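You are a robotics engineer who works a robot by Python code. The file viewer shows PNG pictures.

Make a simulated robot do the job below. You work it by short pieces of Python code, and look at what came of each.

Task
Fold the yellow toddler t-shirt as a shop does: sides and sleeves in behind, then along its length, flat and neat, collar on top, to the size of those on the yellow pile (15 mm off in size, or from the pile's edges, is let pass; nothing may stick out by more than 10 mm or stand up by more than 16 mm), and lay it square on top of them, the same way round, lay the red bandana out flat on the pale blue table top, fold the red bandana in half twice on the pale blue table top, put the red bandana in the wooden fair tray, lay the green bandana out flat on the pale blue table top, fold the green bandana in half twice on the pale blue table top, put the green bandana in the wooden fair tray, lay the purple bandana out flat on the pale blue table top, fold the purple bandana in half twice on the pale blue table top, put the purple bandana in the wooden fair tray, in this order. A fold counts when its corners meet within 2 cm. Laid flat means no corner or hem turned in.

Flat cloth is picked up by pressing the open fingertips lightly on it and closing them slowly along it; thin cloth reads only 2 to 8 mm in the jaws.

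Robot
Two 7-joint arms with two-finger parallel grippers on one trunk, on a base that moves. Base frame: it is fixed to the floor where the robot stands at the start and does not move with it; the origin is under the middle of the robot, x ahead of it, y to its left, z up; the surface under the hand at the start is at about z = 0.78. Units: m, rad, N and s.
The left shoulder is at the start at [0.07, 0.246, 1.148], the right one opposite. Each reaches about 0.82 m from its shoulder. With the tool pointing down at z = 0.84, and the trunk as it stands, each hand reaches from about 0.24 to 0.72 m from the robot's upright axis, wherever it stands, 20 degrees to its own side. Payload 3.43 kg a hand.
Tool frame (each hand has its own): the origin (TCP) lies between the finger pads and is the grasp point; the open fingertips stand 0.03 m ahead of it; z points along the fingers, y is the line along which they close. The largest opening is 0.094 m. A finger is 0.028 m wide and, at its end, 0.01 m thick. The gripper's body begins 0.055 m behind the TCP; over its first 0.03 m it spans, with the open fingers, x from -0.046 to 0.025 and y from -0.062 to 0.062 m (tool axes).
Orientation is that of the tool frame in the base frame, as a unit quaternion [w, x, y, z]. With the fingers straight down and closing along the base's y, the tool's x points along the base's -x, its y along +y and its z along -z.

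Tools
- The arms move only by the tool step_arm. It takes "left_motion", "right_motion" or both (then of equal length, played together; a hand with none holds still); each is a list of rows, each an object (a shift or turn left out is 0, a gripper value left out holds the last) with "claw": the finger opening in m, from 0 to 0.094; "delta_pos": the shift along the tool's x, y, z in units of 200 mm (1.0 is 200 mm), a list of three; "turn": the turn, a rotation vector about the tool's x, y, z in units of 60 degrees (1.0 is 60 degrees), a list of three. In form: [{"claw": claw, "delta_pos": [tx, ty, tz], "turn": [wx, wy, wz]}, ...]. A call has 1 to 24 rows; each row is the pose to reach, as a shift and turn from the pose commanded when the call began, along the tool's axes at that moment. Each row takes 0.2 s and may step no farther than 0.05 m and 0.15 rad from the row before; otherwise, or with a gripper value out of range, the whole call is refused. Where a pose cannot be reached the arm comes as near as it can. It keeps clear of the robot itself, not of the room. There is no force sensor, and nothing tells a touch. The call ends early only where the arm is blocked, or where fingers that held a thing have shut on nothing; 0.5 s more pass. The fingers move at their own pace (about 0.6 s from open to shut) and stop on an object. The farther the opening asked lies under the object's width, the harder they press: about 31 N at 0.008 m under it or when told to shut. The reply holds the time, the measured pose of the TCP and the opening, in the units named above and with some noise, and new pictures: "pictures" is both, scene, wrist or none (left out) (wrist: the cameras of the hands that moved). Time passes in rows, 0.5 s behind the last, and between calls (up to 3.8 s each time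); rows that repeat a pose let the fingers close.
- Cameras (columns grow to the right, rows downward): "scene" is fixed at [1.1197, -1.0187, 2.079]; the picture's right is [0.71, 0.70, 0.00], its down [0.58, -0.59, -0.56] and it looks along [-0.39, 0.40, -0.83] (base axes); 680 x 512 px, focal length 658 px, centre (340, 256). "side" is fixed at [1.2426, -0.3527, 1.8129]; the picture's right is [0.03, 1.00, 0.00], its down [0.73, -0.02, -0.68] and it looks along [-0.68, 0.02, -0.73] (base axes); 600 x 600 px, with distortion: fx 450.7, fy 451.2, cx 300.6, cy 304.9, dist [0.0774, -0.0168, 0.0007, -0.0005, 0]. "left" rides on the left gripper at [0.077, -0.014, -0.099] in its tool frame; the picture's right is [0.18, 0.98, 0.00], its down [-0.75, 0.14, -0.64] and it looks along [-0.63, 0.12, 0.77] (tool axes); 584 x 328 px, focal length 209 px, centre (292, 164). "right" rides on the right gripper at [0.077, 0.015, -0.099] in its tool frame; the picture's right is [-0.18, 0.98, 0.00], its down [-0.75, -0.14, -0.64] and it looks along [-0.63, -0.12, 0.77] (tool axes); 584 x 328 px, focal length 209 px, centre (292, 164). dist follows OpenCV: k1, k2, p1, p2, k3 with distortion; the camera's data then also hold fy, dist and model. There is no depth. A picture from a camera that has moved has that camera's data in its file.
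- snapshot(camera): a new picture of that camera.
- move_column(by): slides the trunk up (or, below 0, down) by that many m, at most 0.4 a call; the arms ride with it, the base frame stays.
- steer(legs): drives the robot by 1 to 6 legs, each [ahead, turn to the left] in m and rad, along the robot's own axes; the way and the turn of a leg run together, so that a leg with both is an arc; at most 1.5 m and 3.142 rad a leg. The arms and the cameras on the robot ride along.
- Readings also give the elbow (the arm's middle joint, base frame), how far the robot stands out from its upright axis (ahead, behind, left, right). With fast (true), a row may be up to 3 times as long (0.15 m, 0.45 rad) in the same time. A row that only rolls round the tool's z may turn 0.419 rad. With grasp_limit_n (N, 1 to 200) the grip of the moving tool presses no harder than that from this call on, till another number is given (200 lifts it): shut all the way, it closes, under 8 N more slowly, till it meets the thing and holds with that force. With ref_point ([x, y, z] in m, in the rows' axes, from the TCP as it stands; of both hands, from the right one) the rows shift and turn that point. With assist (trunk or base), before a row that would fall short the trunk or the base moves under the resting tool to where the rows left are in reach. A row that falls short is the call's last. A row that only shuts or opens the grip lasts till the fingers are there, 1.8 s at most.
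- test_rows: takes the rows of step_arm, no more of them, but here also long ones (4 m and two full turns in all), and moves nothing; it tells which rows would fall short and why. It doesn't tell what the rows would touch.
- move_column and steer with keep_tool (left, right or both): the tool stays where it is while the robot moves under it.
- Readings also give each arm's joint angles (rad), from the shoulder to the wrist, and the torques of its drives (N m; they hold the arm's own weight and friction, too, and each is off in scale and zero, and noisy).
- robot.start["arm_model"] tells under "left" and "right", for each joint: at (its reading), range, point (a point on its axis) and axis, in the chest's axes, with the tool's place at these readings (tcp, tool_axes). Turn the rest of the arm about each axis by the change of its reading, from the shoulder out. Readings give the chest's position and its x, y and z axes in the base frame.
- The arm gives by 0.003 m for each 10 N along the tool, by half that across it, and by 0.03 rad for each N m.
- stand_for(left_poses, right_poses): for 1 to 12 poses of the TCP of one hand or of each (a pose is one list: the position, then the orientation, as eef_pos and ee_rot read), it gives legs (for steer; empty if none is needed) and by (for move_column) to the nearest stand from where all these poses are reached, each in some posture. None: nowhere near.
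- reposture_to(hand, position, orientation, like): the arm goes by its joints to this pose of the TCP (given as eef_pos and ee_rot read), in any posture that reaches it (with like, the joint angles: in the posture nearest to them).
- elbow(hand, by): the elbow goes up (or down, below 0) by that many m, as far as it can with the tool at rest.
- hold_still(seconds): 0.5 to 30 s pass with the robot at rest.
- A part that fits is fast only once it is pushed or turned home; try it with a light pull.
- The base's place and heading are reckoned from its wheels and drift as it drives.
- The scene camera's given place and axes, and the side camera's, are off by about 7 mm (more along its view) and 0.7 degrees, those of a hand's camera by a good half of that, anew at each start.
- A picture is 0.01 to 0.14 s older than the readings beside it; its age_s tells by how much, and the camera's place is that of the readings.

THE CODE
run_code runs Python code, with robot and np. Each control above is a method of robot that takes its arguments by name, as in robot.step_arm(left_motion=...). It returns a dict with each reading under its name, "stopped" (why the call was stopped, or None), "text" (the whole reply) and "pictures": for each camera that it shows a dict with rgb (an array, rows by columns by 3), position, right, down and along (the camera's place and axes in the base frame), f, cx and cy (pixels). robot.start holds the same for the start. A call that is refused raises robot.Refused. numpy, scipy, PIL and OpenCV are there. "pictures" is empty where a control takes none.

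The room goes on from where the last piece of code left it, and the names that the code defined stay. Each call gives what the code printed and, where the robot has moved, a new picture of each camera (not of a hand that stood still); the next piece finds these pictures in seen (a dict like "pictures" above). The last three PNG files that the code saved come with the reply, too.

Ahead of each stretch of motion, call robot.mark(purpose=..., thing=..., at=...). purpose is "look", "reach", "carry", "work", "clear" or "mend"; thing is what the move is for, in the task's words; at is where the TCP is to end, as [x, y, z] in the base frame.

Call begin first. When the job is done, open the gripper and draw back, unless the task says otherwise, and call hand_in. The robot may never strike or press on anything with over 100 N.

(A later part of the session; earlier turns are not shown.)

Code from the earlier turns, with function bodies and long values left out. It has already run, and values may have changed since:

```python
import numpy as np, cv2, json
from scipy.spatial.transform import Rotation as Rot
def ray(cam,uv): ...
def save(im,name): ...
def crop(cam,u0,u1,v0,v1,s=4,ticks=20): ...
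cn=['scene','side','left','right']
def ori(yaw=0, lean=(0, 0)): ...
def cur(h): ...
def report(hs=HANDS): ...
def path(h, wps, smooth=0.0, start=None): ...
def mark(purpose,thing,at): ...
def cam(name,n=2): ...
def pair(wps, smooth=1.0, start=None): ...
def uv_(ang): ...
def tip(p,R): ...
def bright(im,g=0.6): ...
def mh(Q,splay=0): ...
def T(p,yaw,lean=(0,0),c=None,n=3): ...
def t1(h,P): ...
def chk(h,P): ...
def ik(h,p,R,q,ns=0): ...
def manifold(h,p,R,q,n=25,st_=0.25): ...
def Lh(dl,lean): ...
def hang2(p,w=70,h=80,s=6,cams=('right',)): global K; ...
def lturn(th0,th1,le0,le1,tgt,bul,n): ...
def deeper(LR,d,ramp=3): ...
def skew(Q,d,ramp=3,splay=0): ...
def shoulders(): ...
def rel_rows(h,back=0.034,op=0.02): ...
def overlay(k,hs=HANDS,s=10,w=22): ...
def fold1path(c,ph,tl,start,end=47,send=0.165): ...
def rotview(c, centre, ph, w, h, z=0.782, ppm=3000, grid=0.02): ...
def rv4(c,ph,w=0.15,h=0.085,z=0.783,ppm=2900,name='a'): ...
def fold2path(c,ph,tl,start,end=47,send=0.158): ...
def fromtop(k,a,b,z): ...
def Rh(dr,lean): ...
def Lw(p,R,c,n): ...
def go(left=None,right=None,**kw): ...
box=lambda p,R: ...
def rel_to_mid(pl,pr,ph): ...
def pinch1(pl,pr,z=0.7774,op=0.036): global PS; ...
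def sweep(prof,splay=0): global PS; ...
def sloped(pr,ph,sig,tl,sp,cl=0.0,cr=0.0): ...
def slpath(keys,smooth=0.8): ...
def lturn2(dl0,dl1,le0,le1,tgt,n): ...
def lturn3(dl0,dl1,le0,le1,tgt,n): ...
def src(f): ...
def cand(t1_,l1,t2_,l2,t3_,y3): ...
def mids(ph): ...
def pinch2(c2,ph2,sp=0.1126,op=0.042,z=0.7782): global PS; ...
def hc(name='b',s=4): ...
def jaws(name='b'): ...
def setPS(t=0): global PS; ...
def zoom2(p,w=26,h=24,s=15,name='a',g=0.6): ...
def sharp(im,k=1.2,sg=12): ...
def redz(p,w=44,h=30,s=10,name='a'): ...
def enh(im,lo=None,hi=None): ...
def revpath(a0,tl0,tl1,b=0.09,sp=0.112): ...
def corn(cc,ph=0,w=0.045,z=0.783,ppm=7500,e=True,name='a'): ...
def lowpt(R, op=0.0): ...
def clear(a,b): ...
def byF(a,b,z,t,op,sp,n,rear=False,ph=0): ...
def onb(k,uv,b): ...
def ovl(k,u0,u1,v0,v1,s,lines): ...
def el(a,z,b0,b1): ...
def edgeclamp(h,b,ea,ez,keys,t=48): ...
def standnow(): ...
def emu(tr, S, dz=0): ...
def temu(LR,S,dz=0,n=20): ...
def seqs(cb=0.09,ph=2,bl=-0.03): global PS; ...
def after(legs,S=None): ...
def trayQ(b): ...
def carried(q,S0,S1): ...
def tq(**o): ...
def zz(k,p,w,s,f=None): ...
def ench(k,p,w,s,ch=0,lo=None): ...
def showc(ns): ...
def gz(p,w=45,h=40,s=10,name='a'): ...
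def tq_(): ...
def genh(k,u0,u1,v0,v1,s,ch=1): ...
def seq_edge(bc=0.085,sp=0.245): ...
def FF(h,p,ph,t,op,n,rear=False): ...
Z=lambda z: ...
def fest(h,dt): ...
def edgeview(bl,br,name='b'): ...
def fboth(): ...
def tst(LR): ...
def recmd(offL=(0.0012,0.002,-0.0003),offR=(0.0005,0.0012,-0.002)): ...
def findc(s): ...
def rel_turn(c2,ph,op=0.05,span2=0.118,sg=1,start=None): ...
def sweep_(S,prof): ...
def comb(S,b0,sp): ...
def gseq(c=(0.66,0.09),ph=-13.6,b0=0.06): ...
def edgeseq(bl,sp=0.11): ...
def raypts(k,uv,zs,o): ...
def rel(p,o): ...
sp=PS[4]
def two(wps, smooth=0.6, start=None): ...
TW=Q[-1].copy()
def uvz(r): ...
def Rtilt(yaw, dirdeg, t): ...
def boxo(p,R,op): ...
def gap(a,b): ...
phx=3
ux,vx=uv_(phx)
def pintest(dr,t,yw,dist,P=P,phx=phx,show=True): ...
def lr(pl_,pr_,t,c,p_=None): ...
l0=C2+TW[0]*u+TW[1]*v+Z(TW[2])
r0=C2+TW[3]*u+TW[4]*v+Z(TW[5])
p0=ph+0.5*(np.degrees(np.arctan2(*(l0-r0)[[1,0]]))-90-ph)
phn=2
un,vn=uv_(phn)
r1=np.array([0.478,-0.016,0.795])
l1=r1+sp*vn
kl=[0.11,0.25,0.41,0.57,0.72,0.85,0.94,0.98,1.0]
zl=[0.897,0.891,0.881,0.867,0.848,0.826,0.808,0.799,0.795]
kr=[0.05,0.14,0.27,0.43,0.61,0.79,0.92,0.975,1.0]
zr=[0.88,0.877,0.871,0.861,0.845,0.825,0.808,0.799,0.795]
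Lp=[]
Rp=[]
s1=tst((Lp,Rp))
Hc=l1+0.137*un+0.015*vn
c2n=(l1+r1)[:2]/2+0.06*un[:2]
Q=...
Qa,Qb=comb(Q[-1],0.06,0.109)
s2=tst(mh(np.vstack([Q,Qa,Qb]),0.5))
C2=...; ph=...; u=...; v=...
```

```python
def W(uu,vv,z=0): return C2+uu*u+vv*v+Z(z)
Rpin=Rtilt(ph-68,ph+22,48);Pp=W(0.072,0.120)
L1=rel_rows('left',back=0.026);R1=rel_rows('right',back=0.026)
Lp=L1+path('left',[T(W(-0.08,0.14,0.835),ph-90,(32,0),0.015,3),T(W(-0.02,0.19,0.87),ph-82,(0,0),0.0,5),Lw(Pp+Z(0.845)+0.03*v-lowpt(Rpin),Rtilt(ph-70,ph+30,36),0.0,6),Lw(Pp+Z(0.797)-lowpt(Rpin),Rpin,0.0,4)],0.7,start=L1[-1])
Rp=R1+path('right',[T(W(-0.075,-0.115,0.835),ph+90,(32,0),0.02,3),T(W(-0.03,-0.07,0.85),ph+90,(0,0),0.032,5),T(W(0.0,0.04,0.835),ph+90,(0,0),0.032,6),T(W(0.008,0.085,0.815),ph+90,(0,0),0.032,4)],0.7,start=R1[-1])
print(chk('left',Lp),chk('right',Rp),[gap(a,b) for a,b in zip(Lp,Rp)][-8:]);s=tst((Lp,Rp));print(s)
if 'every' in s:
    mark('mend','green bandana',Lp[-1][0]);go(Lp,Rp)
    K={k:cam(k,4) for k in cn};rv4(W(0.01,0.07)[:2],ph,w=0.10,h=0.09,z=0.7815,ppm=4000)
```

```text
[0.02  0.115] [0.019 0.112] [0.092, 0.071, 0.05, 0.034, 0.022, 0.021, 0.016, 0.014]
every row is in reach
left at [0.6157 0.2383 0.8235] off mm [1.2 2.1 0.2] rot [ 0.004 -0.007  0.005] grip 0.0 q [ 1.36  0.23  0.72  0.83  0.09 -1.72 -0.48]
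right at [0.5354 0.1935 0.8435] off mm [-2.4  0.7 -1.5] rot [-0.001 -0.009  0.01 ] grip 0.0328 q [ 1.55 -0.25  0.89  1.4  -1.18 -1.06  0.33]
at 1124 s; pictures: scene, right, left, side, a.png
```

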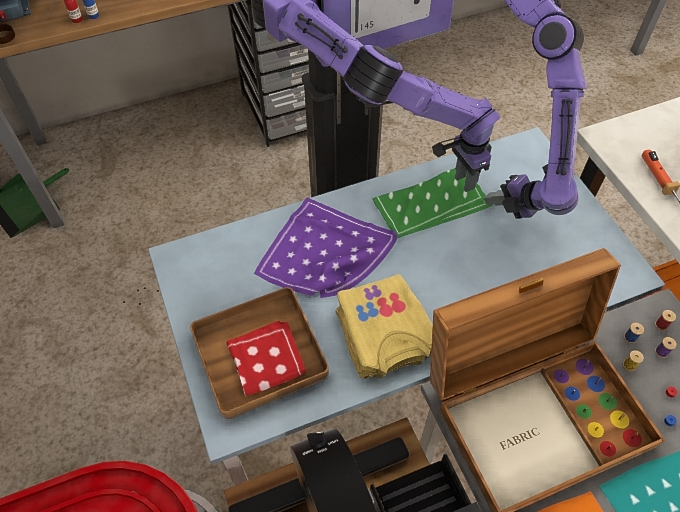

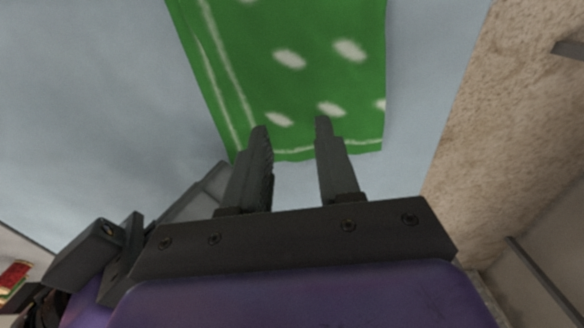

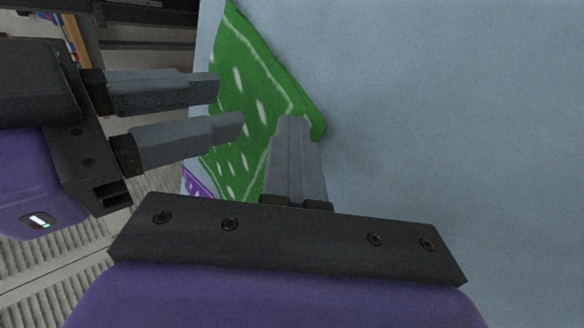

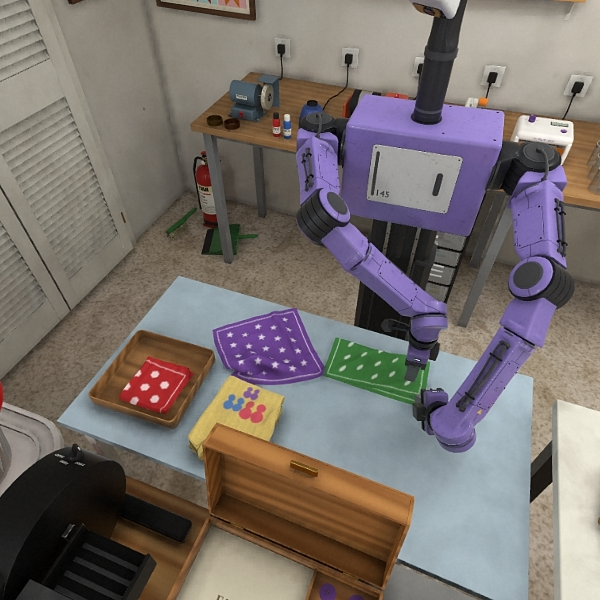

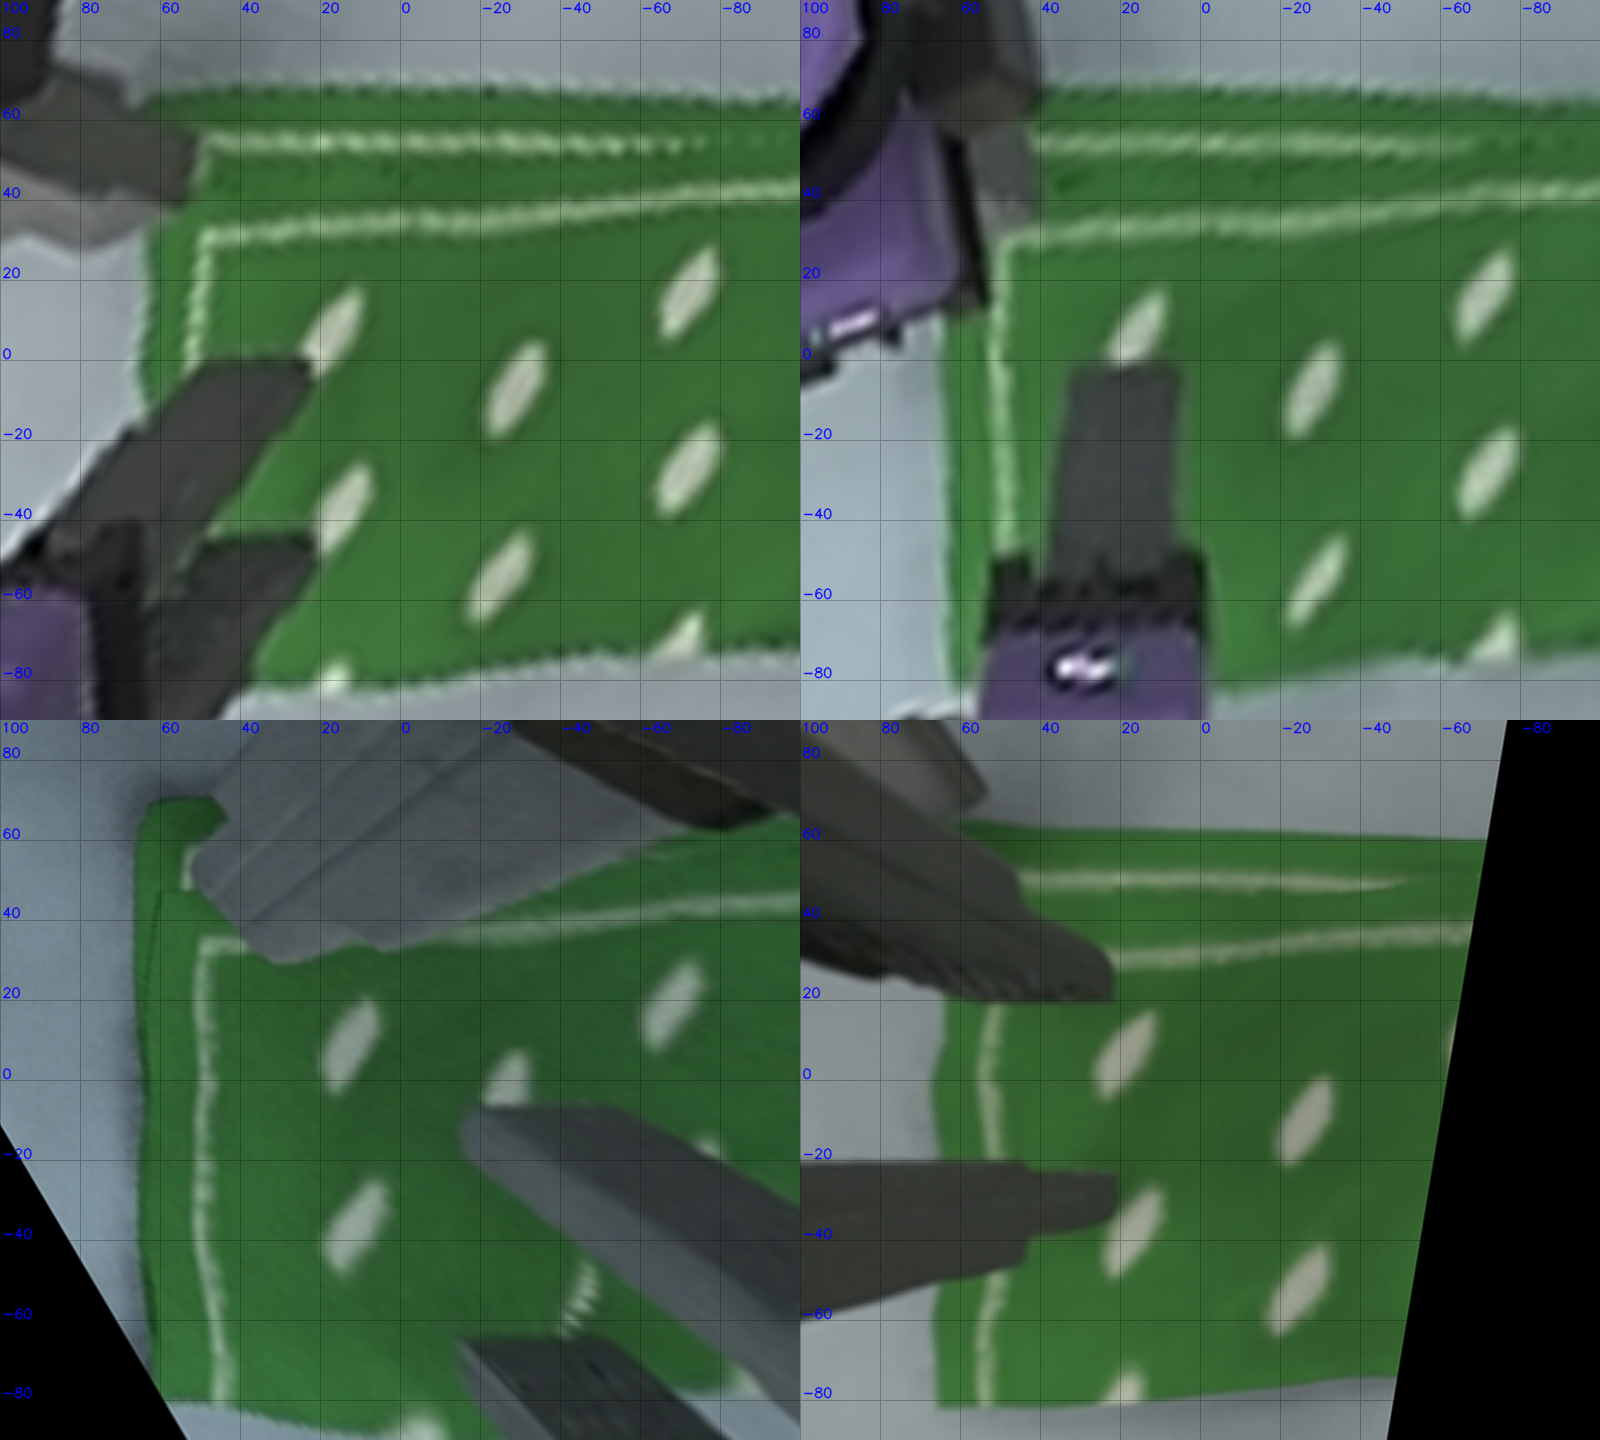

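```python
Pp=W(0.0738,0.118)
Lp=path('left',[Lw(Pp+Z(0.784)-lowpt(Rpin),Rpin,0.0,2),Lw(Pp+Z(0.7785)-lowpt(Rpin),Rpin,0.0,2),(None,None,None,2)],0)
Rp=path('right',[T(W(0.016,0.119,0.795),ph+90,(0,0),0.032,3),T(W(0.016,0.119,0.786),ph+90,(0,0),0.032,2),(None,None,None,1)],0)
print([gap(a,b) for a,b in zip(Lp,Rp)]);s=tst((Lp,Rp));print(s)
if 'every' in s:
    mark('mend','green bandana',Lp[-1][0]);go(Lp,Rp)
    K={k:cam(k,4) for k in cn}
    save(np.hstack([bright(crop(K['left'],170,370,20,200,4,10)),bright(crop(K['right'],170,410,40,220,4,10))]),'b')
```

```text
[0.009, 0.01, 0.006, 0.005, 0.004, 0.004]
every row is in reach
left at [0.6184 0.2367 0.8081] off mm [1.9 2.4 3.3] rot [ 0.003 -0.006  0.006] grip 0.0 q [ 1.29  0.19  0.72  0.71  0.12 -1.78 -0.48]
right at [0.5425 0.228  0.8136] off mm [-2.1  1.  -2.4] rot [-0.002 -0.011  0.01 ] grip 0.0328 q [ 1.34 -0.31  0.98  1.13 -1.25 -1.18  0.27]
at 1126 s; pictures: scene, right, left, side, b.png
```

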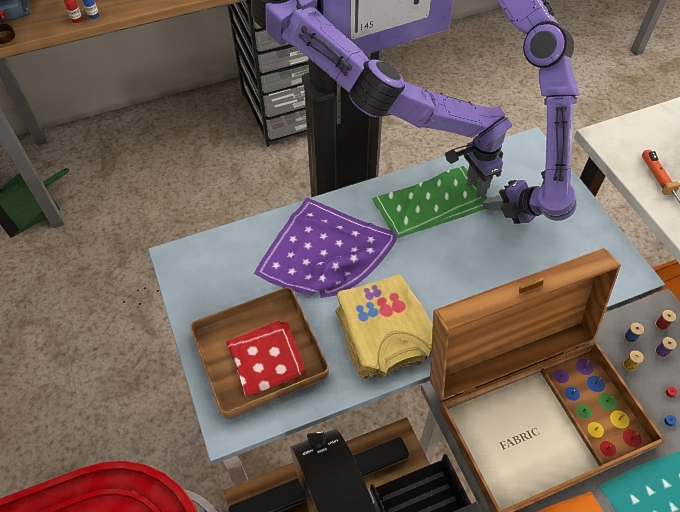

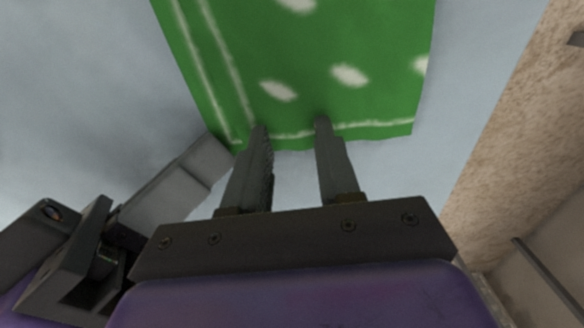

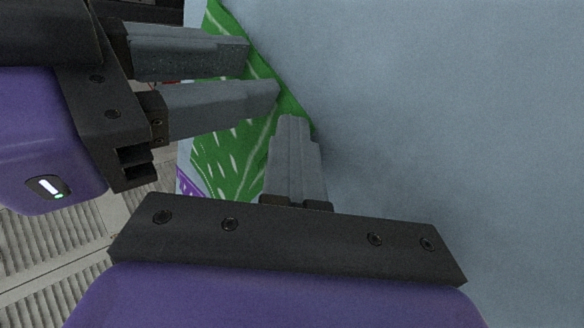

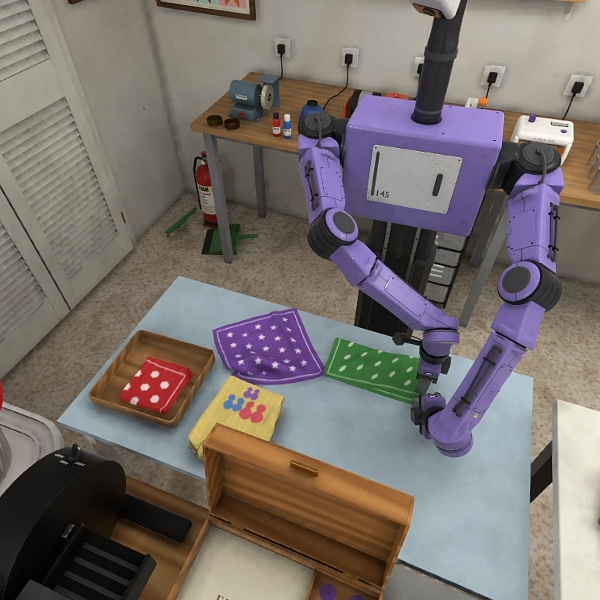

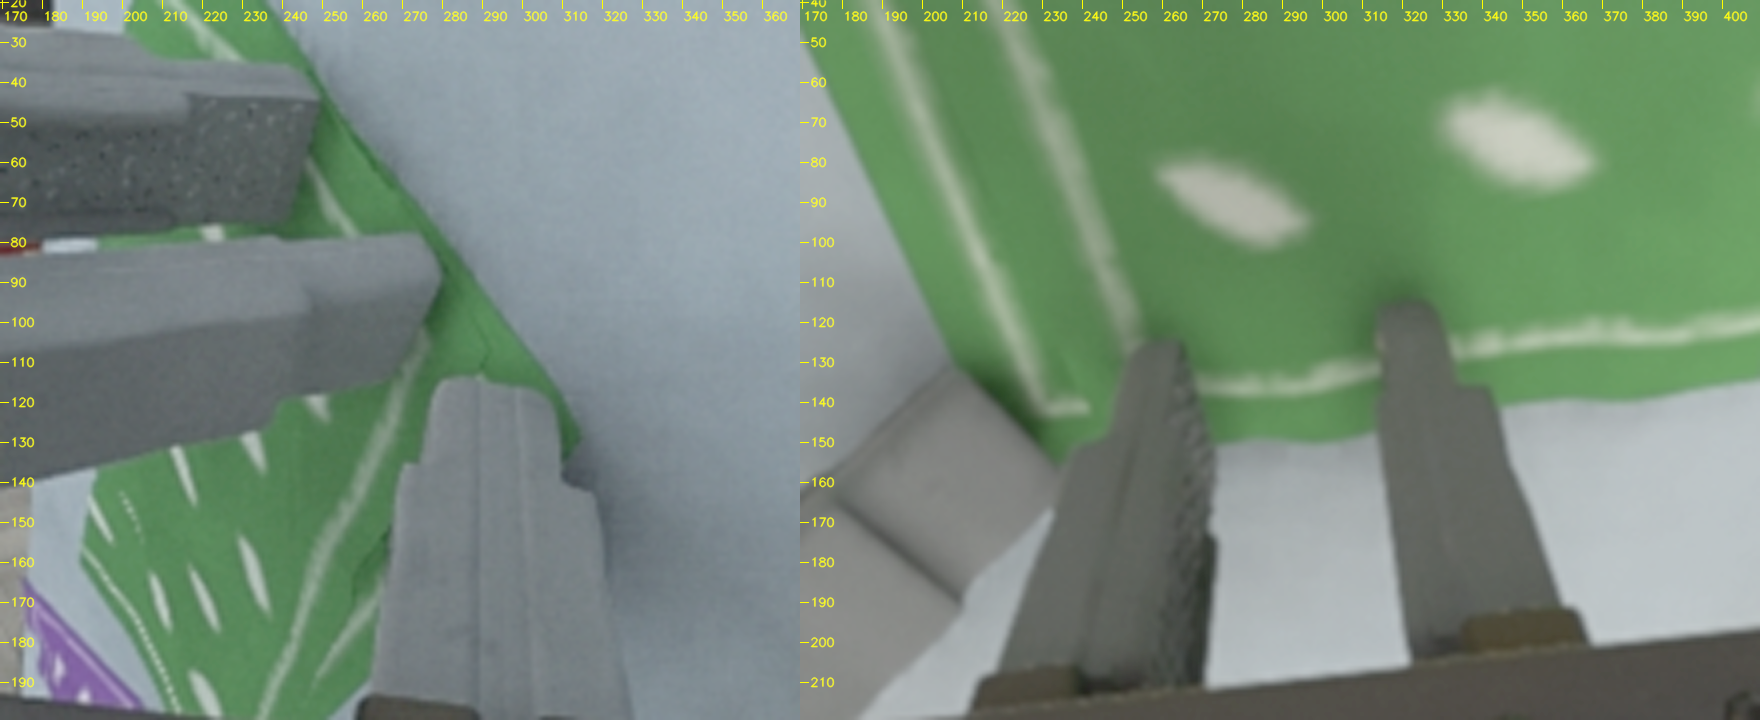

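```python
z=0.7786;u0=0.015
rows=[T(W(u0,0.119,0.781),ph+90,(0,0),0.032,1),T(W(u0,0.119,z),ph+90,(0,0),0.032,1),T(W(u0,0.119,z),ph+90,(0,0),0.032,1)]
n=8
for i in range(1,n+2):
    rows.append(T(W(u0-0.015*min(i,n)/n,0.119,z),ph+90,(0,0),0.032*(1-min(max(i-1,0),n)/n),1))
Rp=path('right',rows,0)
print(t1('right',Rp))
mark('mend','green bandana',Rp[-1][0]);go(None,Rp)
K={k:cam(k,6) for k in cn};report()
save(np.hstack([bright(crop(K['left'],150,350,0,180,4,10)),bright(crop(K['right'],170,410,40,220,4,10))]),'b')
```

```text
every row is in reach
right at [0.5276 0.228  0.8106] off mm [-1.   1.5  2. ] rot [ 0.004 -0.012  0.017] grip 0.002 q [ 1.32 -0.3   0.99  1.18 -1.3  -1.19  0.32]
left at [0.6183 0.2367 0.8082] off mm [1.9 2.4 3.4] rot [ 0.003 -0.006  0.006] grip 0.0 q [ 1.28  0.19  0.72  0.7   0.12 -1.78 -0.49]
right at [0.5276 0.228  0.8106] off mm [-1.   1.5  2. ] rot [ 0.004 -0.012  0.017] grip 0.002 q [ 1.32 -0.3   0.99  1.18 -1.3  -1.19  0.32]
at 1134 s; pictures: scene, right, side, b.png
```

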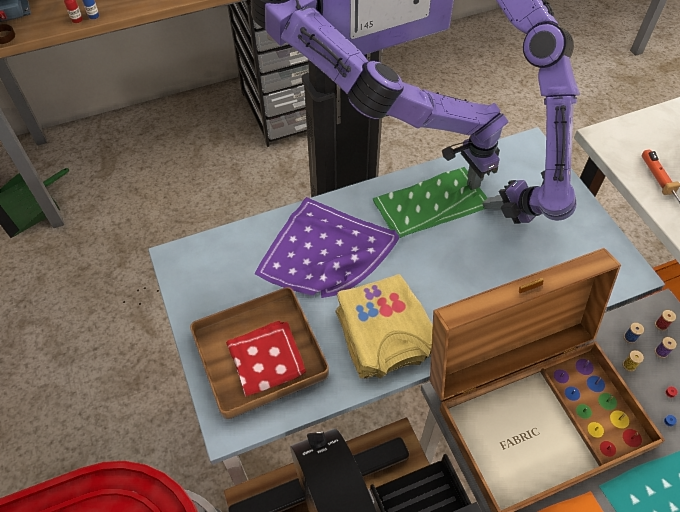

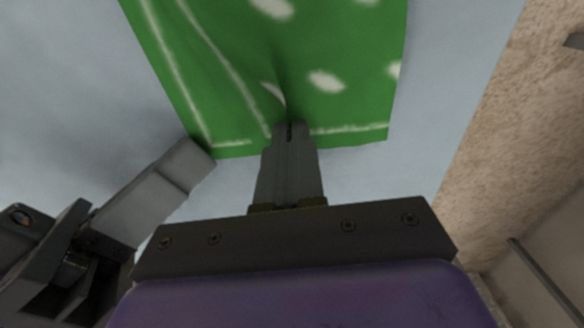

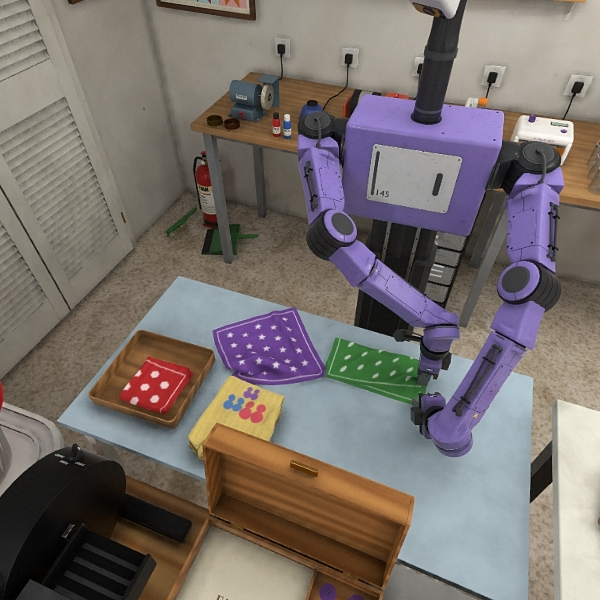

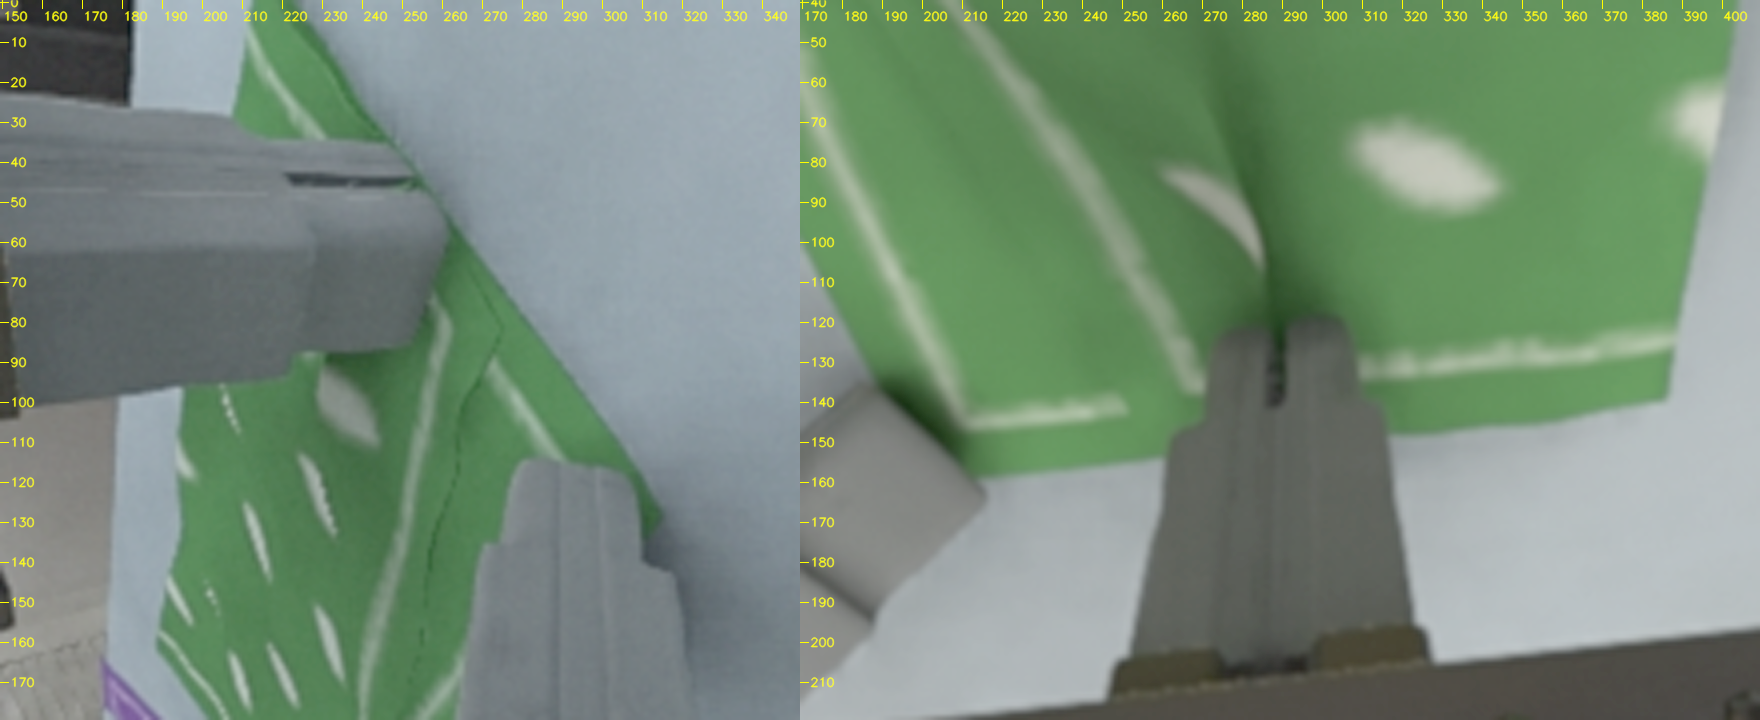

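```python
def RT_(uu,vv,z,t,op,n):
    R=Rot.from_rotvec(-v*np.radians(t)).as_matrix()@ori(ph+90);return Lw(W(uu,vv,z),R,op,n)
Rp=path('right',[RT_(0.001,0.119,0.790,4,0,2),RT_(0.012,0.119,0.796,14,0,3),RT_(0.027,0.119,0.794,22,0,3)],0)
Lc=cur('left');print([gap(Lc,b) for b in Rp],t1('right',Rp))
mark('mend','green bandana',Rp[-1][0]);go(None,Rp)
K={k:cam(k,6) for k in cn}
save(np.hstack([bright(crop(K['left'],150,350,0,180,4,10)),bright(crop(K['right'],170,410,40,220,4,10))]),'b')
gz(W(0.0,0.09,0.785),w=36,h=30,s=13,name='a')
```

```text
[0.02, 0.023, 0.023, 0.025, 0.027, 0.027, 0.026, 0.022] every row is in reach
right at [0.5417 0.2281 0.8198] off mm [-2.7  1.1 -2. ] rot [-0.    -0.006  0.016] grip 0.002 q [ 1.27 -0.28  1.    1.34 -1.8  -1.37  0.75]
at 1136 s; pictures: scene, right, side, b.png, a.png
```

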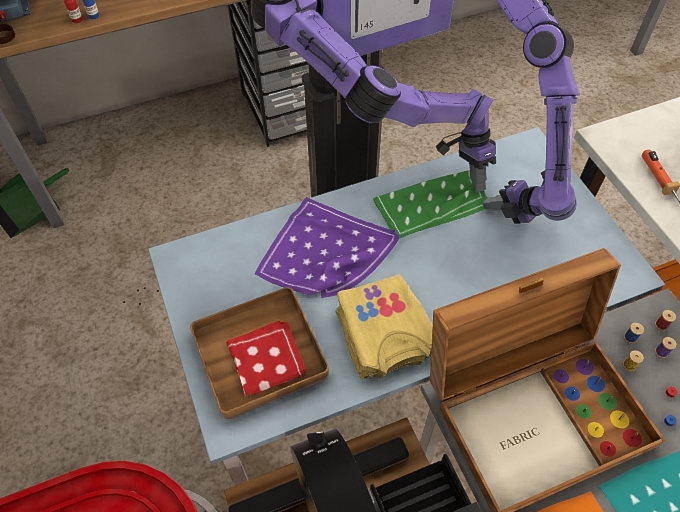

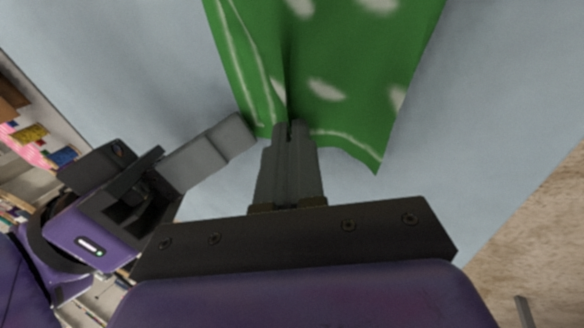

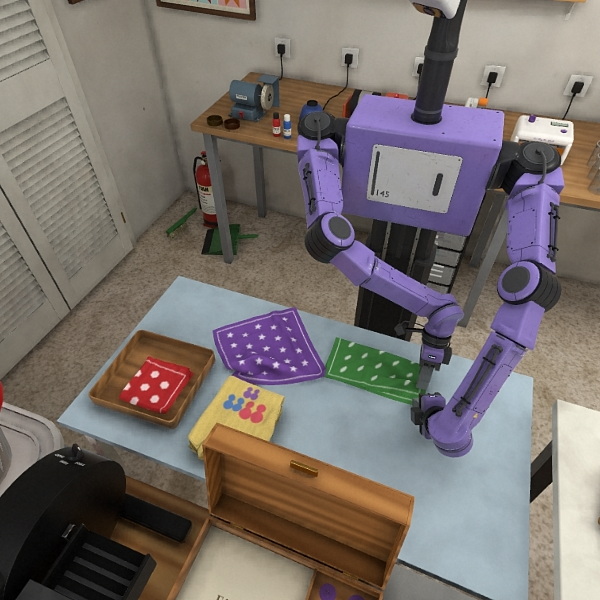

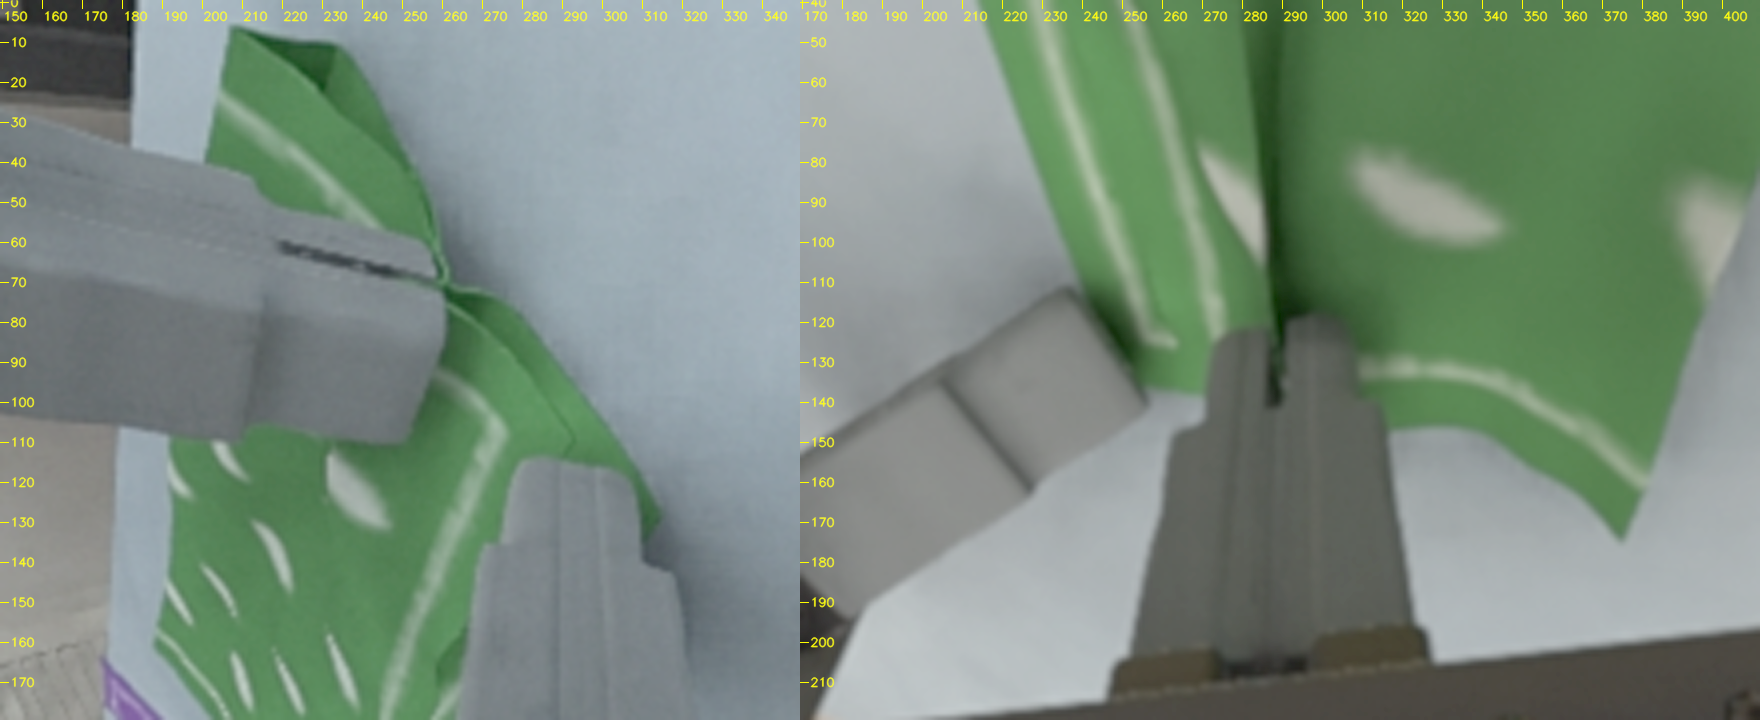

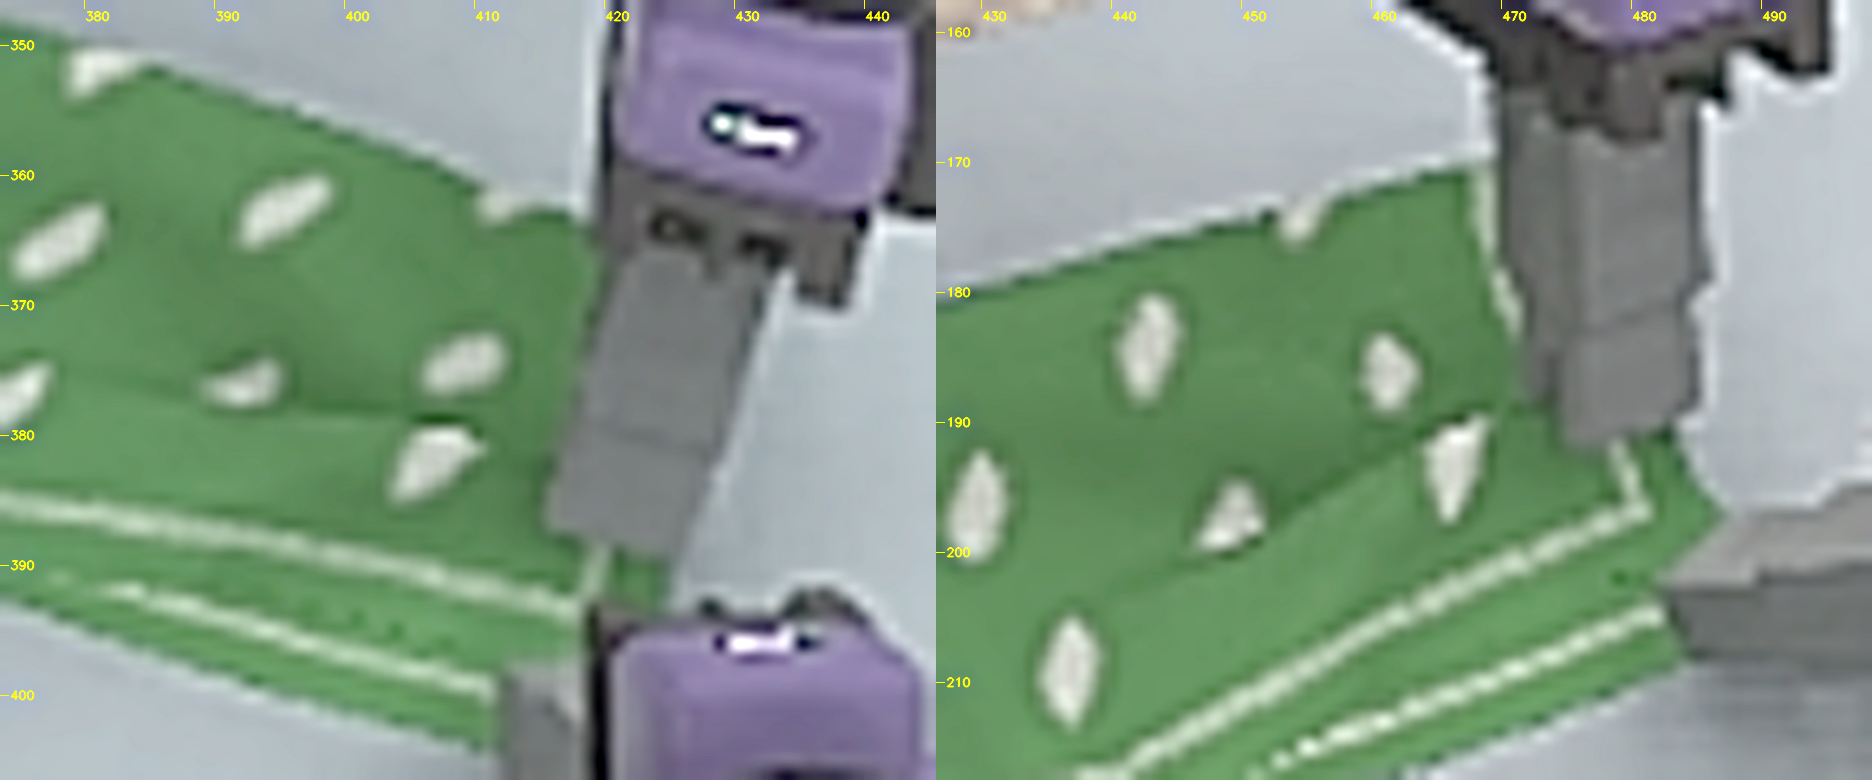

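```python
K={k:cam(k,16) for k in cn}
save(genh('left',195,320,0,140,10),'b')
for uv in[(275,72),(261,71),(258,52),(250,32),(233,11),(313,130),(295,100)]:
    r=ray(K['left'],np.array(uv,float));P0=K['left']['position'];t=(0.135-(P0-C2)@v)/(r@v);p=P0+t*r-C2;print(uv,round(p@u*1e3),round(p[2],4))
for uv in[(207,7),(230,24),(293,110)]:
    r=ray(K['left'],np.array(uv,float));P0=K['left']['position'];t=(0.132-(P0-C2)@v)/(r@v);p=P0+t*r-C2;print('top',uv,round(p@u*1e3),round(p[2],4))
```

```text
(275, 72) 29 0.7805
(261, 71) 27 0.7917
(258, 52) 8 0.7826
(250, 32) -14 0.7765
(233, 11) -38 0.7779
(313, 130) 81 0.7841
(295, 100) 56 0.7809
top (207, 7) -44 0.7959
top (230, 24) -26 0.7862
top (293, 110) 61 0.7851
at 1136 s; pictures: b.png
```

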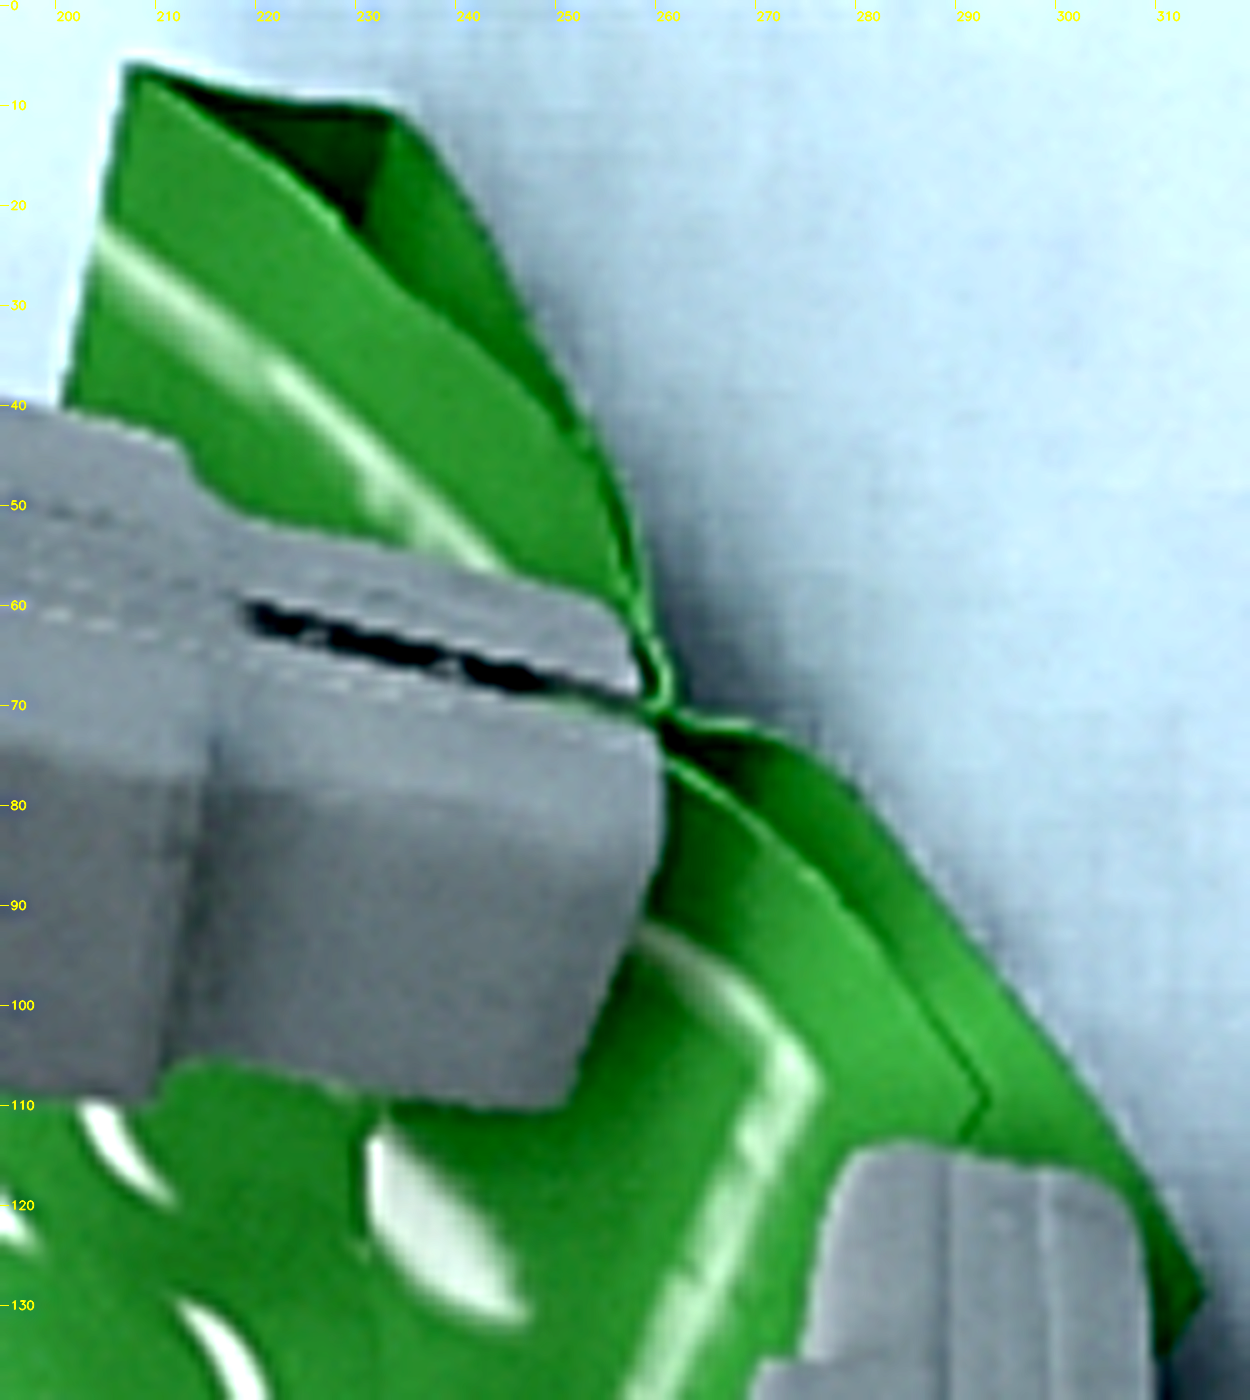

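```python
z=0.7786
Rw=[RT_(0.020,0.119,0.788,10,0,2),RT_(0.017,0.119,0.7815,0,0,2),RT_(0.017,0.119,z,0,0,2),RT_(0.017,0.119,z,0,0,3)]
n=6
for i in range(1,n+2):
    Rw.append(RT_(0.017+0.013*min(i,n)/n,0.119,z,0,0.002+0.026*min(max(i-0.6,0),n)/n,1))
Rp=path('right',Rw,0)
Lp=path('left',[(None,None,None,6),Lw(Pp+0.001*u+Z(0.787)-lowpt(Rpin),Rpin,0.0,2),Lw(Pp+0.017*u+0.004*v+Z(0.794)-lowpt(Rpin),Rpin,0.0,3),(None,None,None,5)],0)
print([gap(a,b) for a,b in zip(Lp,Rp)]);s=tst((Lp,Rp));print(s)
if 'every' in s:
    mark('mend','green bandana',Rp[-1][0]);go(Lp,Rp)
    K={k:cam(k,8) for k in cn}
    save(np.hstack([genh('left',170,340,0,170,5),genh('right',170,410,30,200,5)]),'b')
```

```text
[0.019, 0.014, 0.008, 0.007, 0.009, 0.007, 0.004, 0.005, 0.008, 0.011, 0.015, 0.014, 0.012, 0.011, 0.01, 0.01]
every row is in reach
left at [0.6342 0.2407 0.8204] off mm [1.  1.9 0.1] rot [ 0.006 -0.009  0.007] grip 0.0 q [ 1.28  0.17  0.73  0.62  0.16 -1.86 -0.46]
right at [0.5559 0.2292 0.8105] off mm [-2.6  1.7  1.9] rot [0.003 0.001 0.017] grip 0.0284 q [ 1.18 -0.25  1.17  1.06 -1.4  -1.34  0.24]
at 1140 s; pictures: scene, right, left, side
```

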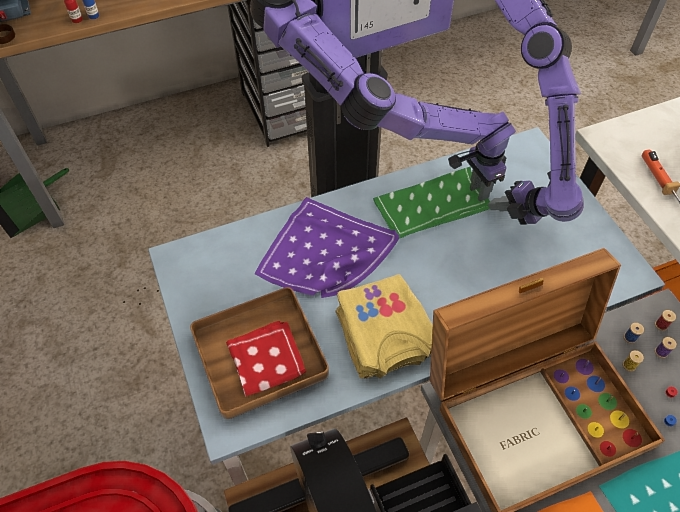

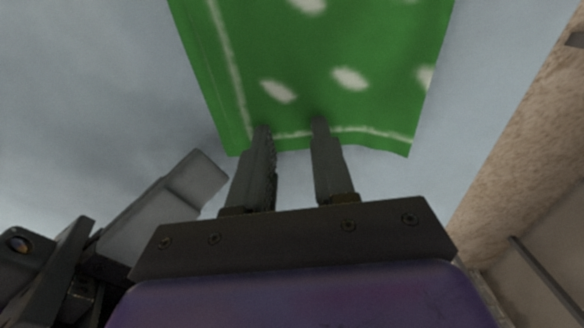

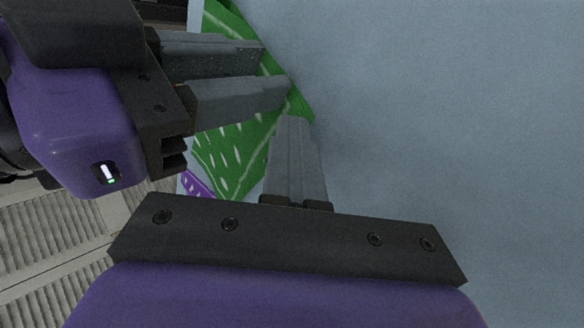

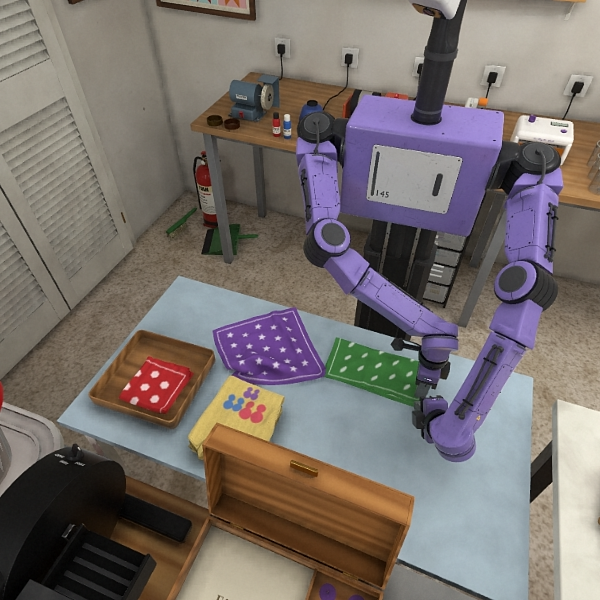

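```python
K={k:cam(k,12) for k in cn}
save(np.hstack([genh('left',185,330,0,145,6),genh('right',180,440,30,175,6)]),'a')
rv4(W(0.01,0.07)[:2],ph,w=0.10,h=0.09,z=0.7815,ppm=4000,name='c')
```

```text
at 1140 s; pictures: c.png
```

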